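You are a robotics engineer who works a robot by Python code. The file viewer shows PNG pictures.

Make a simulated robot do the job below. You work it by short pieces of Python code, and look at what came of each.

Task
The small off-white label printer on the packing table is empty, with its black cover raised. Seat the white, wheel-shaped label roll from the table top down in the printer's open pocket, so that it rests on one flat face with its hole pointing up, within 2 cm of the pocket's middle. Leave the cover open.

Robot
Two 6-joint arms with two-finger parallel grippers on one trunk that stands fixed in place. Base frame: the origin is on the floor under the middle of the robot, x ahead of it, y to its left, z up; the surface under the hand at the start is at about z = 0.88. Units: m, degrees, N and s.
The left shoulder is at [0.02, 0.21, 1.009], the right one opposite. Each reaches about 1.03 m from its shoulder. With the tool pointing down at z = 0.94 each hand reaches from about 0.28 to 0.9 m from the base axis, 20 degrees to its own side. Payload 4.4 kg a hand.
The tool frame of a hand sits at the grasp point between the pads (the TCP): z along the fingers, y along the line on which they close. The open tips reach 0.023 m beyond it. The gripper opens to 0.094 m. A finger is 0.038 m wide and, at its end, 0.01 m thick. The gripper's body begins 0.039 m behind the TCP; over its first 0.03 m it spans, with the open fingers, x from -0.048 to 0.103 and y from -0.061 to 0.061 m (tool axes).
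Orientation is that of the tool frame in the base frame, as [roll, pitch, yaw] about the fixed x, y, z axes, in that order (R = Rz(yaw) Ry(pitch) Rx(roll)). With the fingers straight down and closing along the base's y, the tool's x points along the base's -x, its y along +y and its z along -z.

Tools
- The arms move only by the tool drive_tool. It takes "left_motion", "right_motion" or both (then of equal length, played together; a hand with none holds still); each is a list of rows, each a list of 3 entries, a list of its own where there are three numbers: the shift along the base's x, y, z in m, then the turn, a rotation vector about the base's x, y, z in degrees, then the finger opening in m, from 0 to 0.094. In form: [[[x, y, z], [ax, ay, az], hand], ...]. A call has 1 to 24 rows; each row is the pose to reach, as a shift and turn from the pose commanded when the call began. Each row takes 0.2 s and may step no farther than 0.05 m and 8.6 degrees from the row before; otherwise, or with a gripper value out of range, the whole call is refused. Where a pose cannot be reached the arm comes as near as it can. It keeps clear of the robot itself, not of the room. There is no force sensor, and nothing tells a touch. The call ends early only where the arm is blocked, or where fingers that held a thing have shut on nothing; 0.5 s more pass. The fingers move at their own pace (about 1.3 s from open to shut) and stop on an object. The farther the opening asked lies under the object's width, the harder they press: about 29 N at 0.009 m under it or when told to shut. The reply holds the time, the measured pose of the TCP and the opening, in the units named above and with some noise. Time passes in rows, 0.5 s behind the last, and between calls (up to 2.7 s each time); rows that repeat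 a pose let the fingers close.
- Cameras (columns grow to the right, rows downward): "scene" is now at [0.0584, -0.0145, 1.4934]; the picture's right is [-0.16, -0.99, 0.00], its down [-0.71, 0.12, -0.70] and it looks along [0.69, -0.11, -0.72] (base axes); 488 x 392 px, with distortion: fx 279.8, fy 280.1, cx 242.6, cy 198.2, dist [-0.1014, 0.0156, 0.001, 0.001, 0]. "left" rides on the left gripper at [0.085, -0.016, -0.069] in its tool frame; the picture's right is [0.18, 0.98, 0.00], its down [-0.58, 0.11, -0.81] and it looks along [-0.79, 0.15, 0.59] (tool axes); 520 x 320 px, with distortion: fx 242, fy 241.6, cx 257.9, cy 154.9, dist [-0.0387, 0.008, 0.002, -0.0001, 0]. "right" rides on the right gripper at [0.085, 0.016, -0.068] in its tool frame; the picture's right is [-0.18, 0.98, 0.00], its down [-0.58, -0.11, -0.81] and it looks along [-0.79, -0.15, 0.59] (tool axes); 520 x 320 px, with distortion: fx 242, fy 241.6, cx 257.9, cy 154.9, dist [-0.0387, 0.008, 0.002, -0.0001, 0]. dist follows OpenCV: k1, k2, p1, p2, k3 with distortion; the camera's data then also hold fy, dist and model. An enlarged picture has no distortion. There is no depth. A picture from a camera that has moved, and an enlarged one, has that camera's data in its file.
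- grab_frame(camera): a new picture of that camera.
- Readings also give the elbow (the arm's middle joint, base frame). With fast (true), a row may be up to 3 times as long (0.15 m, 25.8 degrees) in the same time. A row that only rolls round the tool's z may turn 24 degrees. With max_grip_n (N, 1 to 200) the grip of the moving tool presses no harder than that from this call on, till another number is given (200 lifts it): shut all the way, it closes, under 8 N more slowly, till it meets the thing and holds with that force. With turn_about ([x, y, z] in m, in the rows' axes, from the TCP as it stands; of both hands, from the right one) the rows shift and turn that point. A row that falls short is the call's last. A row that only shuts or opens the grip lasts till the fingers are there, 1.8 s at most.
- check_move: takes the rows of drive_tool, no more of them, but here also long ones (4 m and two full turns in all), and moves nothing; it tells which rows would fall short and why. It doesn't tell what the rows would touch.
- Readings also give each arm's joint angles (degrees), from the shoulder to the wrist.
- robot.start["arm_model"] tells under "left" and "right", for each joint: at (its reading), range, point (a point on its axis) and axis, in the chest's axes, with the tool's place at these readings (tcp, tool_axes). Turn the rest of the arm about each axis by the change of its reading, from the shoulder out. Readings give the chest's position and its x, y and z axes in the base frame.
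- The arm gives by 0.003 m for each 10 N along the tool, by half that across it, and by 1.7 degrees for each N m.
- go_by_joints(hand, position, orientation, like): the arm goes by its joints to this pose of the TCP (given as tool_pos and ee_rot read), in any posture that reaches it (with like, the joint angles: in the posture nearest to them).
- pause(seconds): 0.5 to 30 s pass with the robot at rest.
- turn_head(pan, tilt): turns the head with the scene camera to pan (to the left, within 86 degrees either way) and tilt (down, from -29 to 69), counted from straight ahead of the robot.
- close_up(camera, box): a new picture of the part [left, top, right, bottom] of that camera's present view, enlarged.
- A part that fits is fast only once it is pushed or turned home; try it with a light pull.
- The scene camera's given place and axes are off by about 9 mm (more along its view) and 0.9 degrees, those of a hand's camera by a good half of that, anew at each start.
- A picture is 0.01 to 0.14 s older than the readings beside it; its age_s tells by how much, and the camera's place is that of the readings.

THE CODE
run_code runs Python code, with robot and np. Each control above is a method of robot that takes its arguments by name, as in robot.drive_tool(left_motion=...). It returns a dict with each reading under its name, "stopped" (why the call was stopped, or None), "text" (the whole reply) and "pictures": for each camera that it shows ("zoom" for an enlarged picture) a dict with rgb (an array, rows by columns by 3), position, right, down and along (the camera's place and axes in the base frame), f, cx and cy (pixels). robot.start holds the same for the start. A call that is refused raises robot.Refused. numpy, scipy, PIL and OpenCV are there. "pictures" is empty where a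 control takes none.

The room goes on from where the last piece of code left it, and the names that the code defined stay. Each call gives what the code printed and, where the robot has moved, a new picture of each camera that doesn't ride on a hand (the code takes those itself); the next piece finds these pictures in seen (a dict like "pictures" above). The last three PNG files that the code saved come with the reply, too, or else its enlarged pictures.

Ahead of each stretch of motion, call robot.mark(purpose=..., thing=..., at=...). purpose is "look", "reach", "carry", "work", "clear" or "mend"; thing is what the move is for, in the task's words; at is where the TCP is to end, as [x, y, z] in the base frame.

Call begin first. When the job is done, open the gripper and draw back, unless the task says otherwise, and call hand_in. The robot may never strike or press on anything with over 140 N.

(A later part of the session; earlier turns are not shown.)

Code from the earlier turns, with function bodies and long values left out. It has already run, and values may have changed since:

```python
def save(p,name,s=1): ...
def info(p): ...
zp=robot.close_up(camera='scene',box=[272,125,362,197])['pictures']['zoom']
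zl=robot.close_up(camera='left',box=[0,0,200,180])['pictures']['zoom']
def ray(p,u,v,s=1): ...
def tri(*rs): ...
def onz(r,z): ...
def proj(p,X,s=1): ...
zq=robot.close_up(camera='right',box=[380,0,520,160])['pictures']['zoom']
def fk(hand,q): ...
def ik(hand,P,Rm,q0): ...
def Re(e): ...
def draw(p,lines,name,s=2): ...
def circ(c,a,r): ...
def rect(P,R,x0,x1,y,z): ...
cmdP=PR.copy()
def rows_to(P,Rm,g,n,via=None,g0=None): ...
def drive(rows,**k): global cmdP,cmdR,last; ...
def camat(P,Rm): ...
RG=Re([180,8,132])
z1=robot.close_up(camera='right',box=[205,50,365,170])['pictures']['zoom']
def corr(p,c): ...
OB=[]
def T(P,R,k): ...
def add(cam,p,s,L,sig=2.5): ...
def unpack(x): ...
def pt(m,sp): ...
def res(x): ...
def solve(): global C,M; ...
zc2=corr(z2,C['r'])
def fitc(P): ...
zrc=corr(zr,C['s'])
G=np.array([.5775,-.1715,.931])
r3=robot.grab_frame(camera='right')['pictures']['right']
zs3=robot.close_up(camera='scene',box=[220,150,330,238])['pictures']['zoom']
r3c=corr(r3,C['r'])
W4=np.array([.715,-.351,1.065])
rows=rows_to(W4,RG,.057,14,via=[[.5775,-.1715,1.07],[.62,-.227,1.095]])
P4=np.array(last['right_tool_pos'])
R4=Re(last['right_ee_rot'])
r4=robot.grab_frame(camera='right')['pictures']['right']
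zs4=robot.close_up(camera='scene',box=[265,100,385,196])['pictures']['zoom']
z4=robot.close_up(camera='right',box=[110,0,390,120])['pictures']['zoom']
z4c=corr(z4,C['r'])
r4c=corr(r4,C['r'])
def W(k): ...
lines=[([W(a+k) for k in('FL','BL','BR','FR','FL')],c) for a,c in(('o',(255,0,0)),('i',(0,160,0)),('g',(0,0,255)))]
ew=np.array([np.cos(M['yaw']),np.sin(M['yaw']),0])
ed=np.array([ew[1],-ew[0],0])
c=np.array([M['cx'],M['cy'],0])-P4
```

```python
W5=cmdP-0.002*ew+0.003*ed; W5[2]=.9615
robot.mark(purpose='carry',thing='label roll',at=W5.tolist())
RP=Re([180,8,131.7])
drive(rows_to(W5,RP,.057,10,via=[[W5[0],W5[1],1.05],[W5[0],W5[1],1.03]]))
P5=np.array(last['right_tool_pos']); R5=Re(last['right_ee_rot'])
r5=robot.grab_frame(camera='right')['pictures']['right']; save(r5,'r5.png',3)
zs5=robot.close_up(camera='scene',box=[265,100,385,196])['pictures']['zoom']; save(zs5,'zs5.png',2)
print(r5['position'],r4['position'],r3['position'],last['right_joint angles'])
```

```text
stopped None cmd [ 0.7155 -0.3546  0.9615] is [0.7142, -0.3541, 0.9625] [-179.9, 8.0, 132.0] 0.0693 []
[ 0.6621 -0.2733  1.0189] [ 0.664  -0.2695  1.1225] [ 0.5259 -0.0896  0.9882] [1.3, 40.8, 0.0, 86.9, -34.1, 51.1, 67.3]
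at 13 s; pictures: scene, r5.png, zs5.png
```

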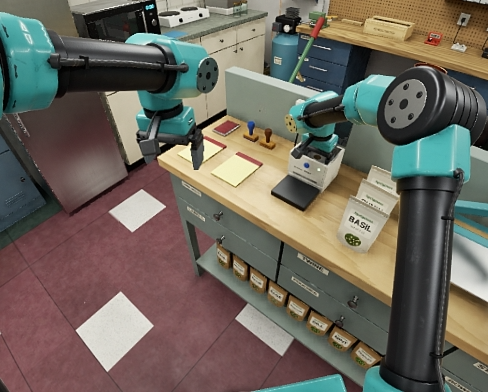

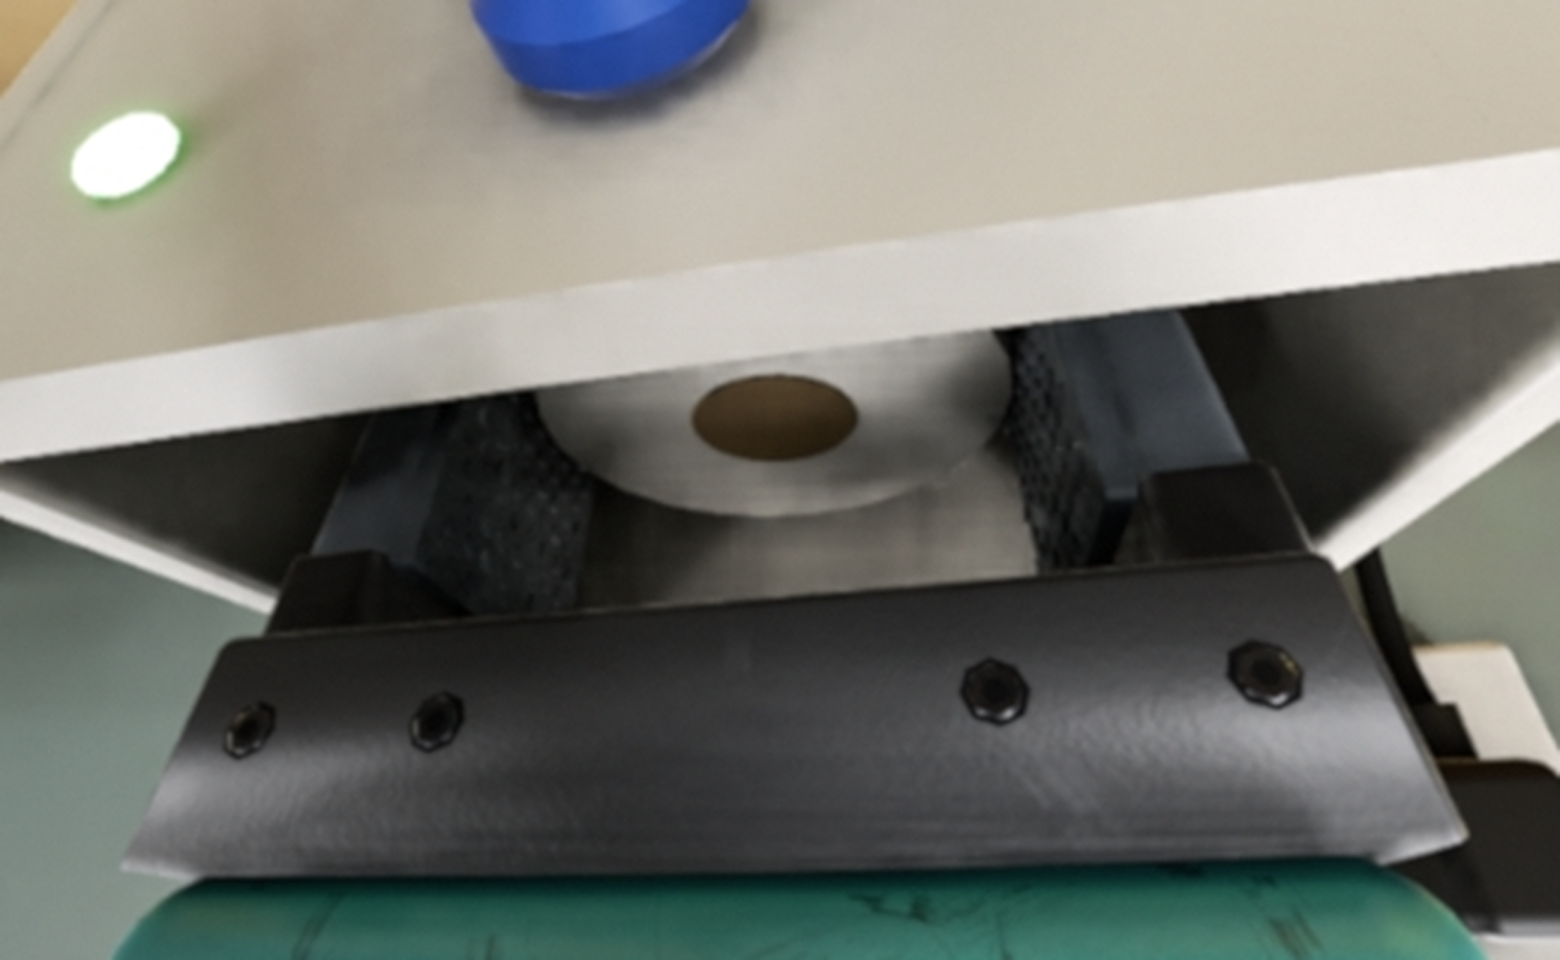

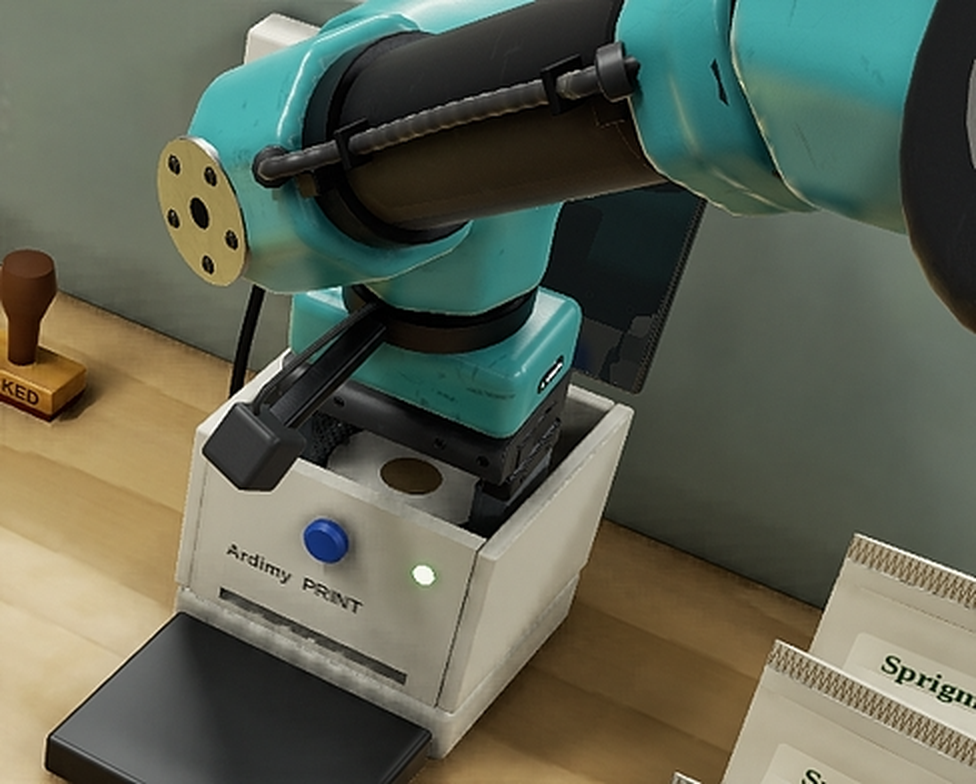

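```python
r5c=corr(r5,C['r'])
for z0 in (.988,.990,.992):
    print(z0,{n:(round(float((onz(ray(r5c,u,v,3),z0)-P5)@ew),4),round(float((onz(ray(r5c,u,v,3),z0)-P5)@ed),4)) for n,(u,v) in dict(oR1=(2,517),oR2=(260,614),iR1=(2,490),oL1=(1557,413),oL2=(1340,568),iL1=(1557,347),iF=(780,357),oF=(780,259)).items()})
print('led',tri(ray(r5c,126,155,3),ray(corr(z1,C['r']),411,205,2),ray(corr(zp,C['s']),498,492,2),ray(zc2,629,967,3)))
print('floor BL',tri(ray(z4c,1197,203,3),ray(corr(z1,C['r']),747,270,2),ray(corr(zq,C['r']),798,211,2),ray(corr(zp,C['s']),369,338,2)))
print('tray foot',tri(ray(zc2,424,420,3),ray(zrc,835,449,2),ray(corr(zl,C['l']),230,153,2)))
print('wall foot FR',tri(ray(zc2,550,768,3),ray(corr(zp,C['s']),535,679,2),ray(corr(zl,C['l']),178,339,2),ray(corr(z1,C['r']),317,60,2)))
def hole(p):
    a=p['rgb'].astype(float)[118:160,222:295]; m=((a[...,0]-a[...,2])/(a.sum(2)+1))>.14; yy,xx=np.nonzero(m); return xx.mean(),yy.mean(),m.sum()
print(hole(r3),hole(r4),hole(r5))
```

```text
0.988 {'oR1': (-0.0672, -0.0407), 'oR2': (-0.068, -0.0091), 'iR1': (-0.061, -0.0452), 'oL1': (0.066, -0.0302), 'oL2': (0.0666, 0.0055), 'iL1': (0.0593, -0.0401), 'iF': (0.0081, -0.0492), 'oF': (0.0096, -0.0578)}
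0.99 {'oR1': (-0.0614, -0.044), 'oR2': (-0.0622, -0.0146), 'iR1': (-0.0557, -0.0481), 'oL1': (0.0623, -0.0342), 'oL2': (0.0629, -0.001), 'iL1': (0.0561, -0.0434), 'iF': (0.0085, -0.0518), 'oF': (0.0099, -0.0599)}
0.992 {'oR1': (-0.0556, -0.0472), 'oR2': (-0.0563, -0.0201), 'iR1': (-0.0503, -0.051), 'oL1': (0.0586, -0.0382), 'oL2': (0.0591, -0.0075), 'iL1': (0.0529, -0.0467), 'iF': (0.0089, -0.0545), 'oF': (0.0102, -0.0619)}
led (array([ 0.645 , -0.3341,  0.9698]), [0.0005, 0.0011, 0.0006, 0.0018])
floor BL (array([ 0.7951, -0.3566,  0.9101]), [0.0021, 0.0011, 0.0006, 0.0005])
tray foot (array([ 0.5665, -0.2744,  0.8819]), [0.0008, 0.0005, 0.0012])
wall foot FR (array([ 0.6279, -0.3504,  0.9121]), [0.0015, 0.0003, 0.001, 0.0009])
(np.float64(35.770403587443944), np.float64(20.696860986547087), np.int64(1115)) (np.float64(35.745716862037874), np.float64(20.83228133453562), np.int64(1109)) (np.float64(35.81668114682884), np.float64(21.083405734144222), np.int64(1151))
at 13 s; pictures: none, as the robot has not moved
```

```python
W6=np.array([.632,-.262,1.145])
robot.mark(purpose='clear',thing='label roll',at=W6.tolist())
rows=[[[0,0,-.001],[0,0,0],.057],[[0,0,-.001],[0,0,0],.077]]
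up=rows_to(W6,RP,.077,11,via=[[cmdP[0],cmdP[1],1.06],[cmdP[0],cmdP[1],1.11]])
for x in up:
    h=cmdP[2]+x[0][2]; x[2]=float(np.interp(h,[1.05,1.12],[.077,.094]))
print(np.array([x[0]+[x[2]] for x in up]))
drive(rows+up)
r6=robot.grab_frame(camera='right')['pictures']['right']; save(r6,'r6.png',2)
z6=robot.close_up(camera='right',box=[180,0,370,130])['pictures']['zoom']; save(z6,'z6.png',2)
zs6=robot.close_up(camera='scene',box=[265,100,385,196])['pictures']['zoom']; save(zs6,'zs6.png',2)
```

```text
[[-0.      0.      0.0058  0.077 ]
 [-0.      0.      0.0218  0.077 ]
 [-0.0004  0.0004  0.0456  0.077 ]
 [-0.0021  0.0023  0.075   0.077 ]
 [-0.0076  0.0085  0.1067  0.0814]
 [-0.0198  0.022   0.1351  0.0883]
 [-0.037   0.041   0.1555  0.0933]
 [-0.0546  0.0605  0.1688  0.094 ]
 [-0.0696  0.0771  0.1771  0.094 ]
 [-0.0797  0.0884  0.1819  0.094 ]
 [-0.0835  0.0926  0.1835  0.094 ]]
stopped None cmd [ 0.632 -0.262  1.145] is [0.6311, -0.2598, 1.1486] [179.8, 8.2, 131.6] 0.0935 []
at 16 s; pictures: scene, r6.png, z6.png, zs6.png
```

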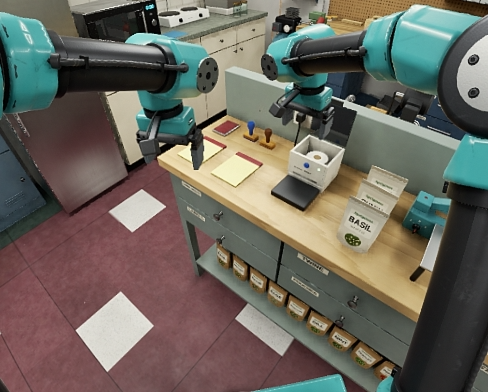

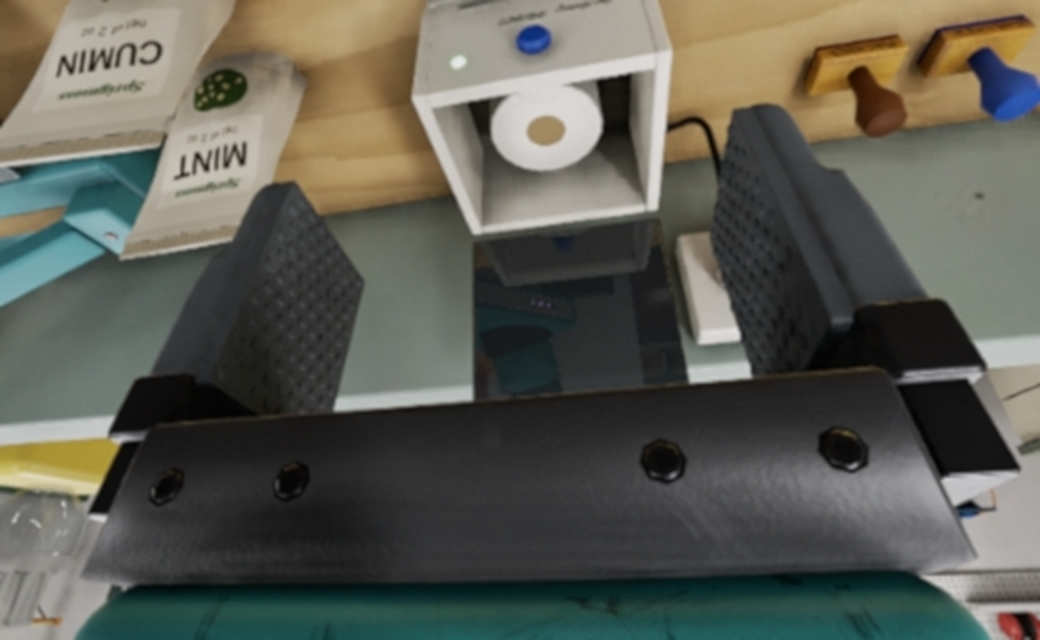

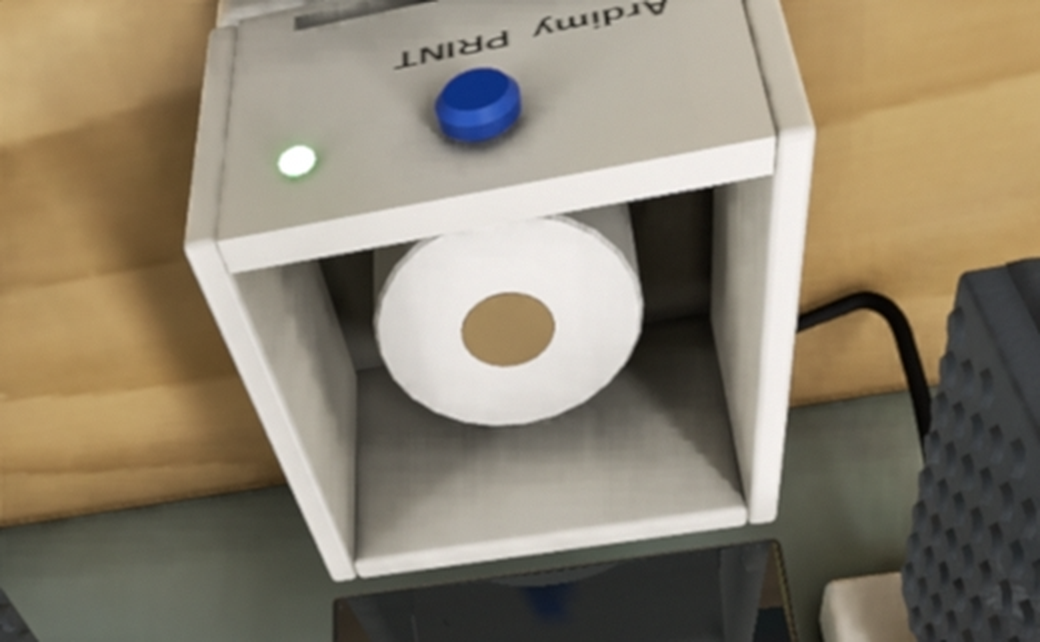

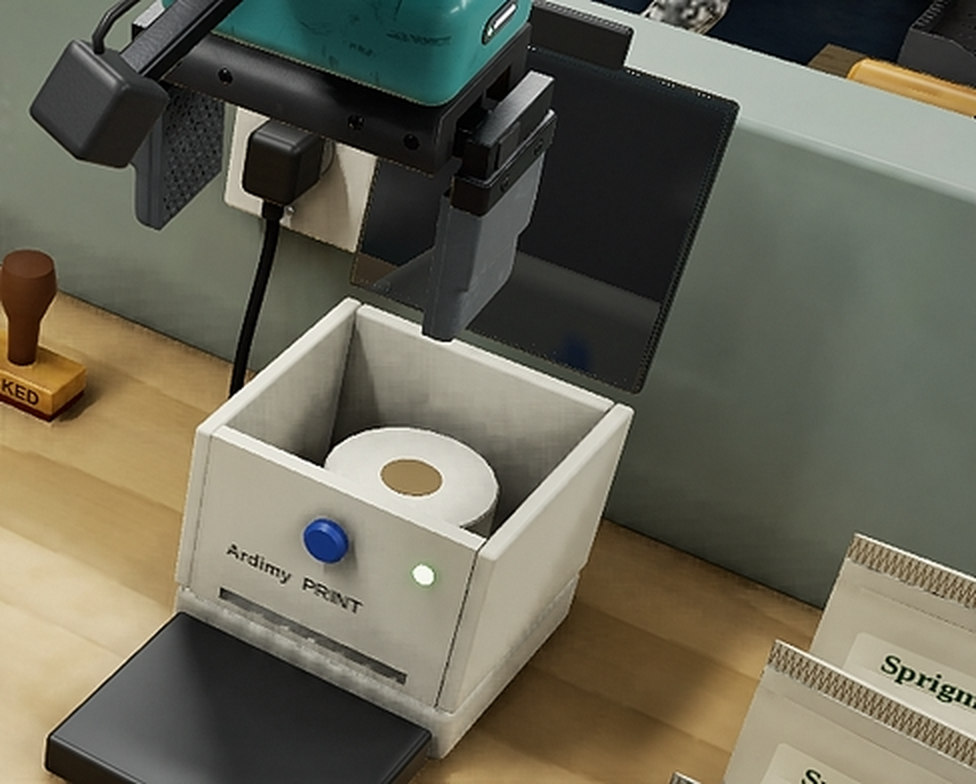

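```python
a=corr(z6,C['r']); b=corr(zs6,C['s'])
X,e=tri(ray(a,508,330,2),ray(b,411,477,2))
K=np.array([tri(ray(a,*p,2),ray(b,*q,2))[0] for p,q in [((815,128),(195,429)),((776,520),(350,297)),((334,581),(634,409)),((185,246),(490,562))]])
print(X,e,K.mean(0),'offset',np.linalg.norm((X-K.mean(0))[:2]),'top over floor',X[2]-.911)
```

```text
[ 0.7137 -0.3557  0.9623] [0.0004, 0.0004] [ 0.7145 -0.3523  0.9903] offset 0.0034764168594243754 top over floor 0.051269830165583063
at 16 s; pictures: none, as the robot has not moved
```

Request:
hand_in()

```text
Handed in.
```

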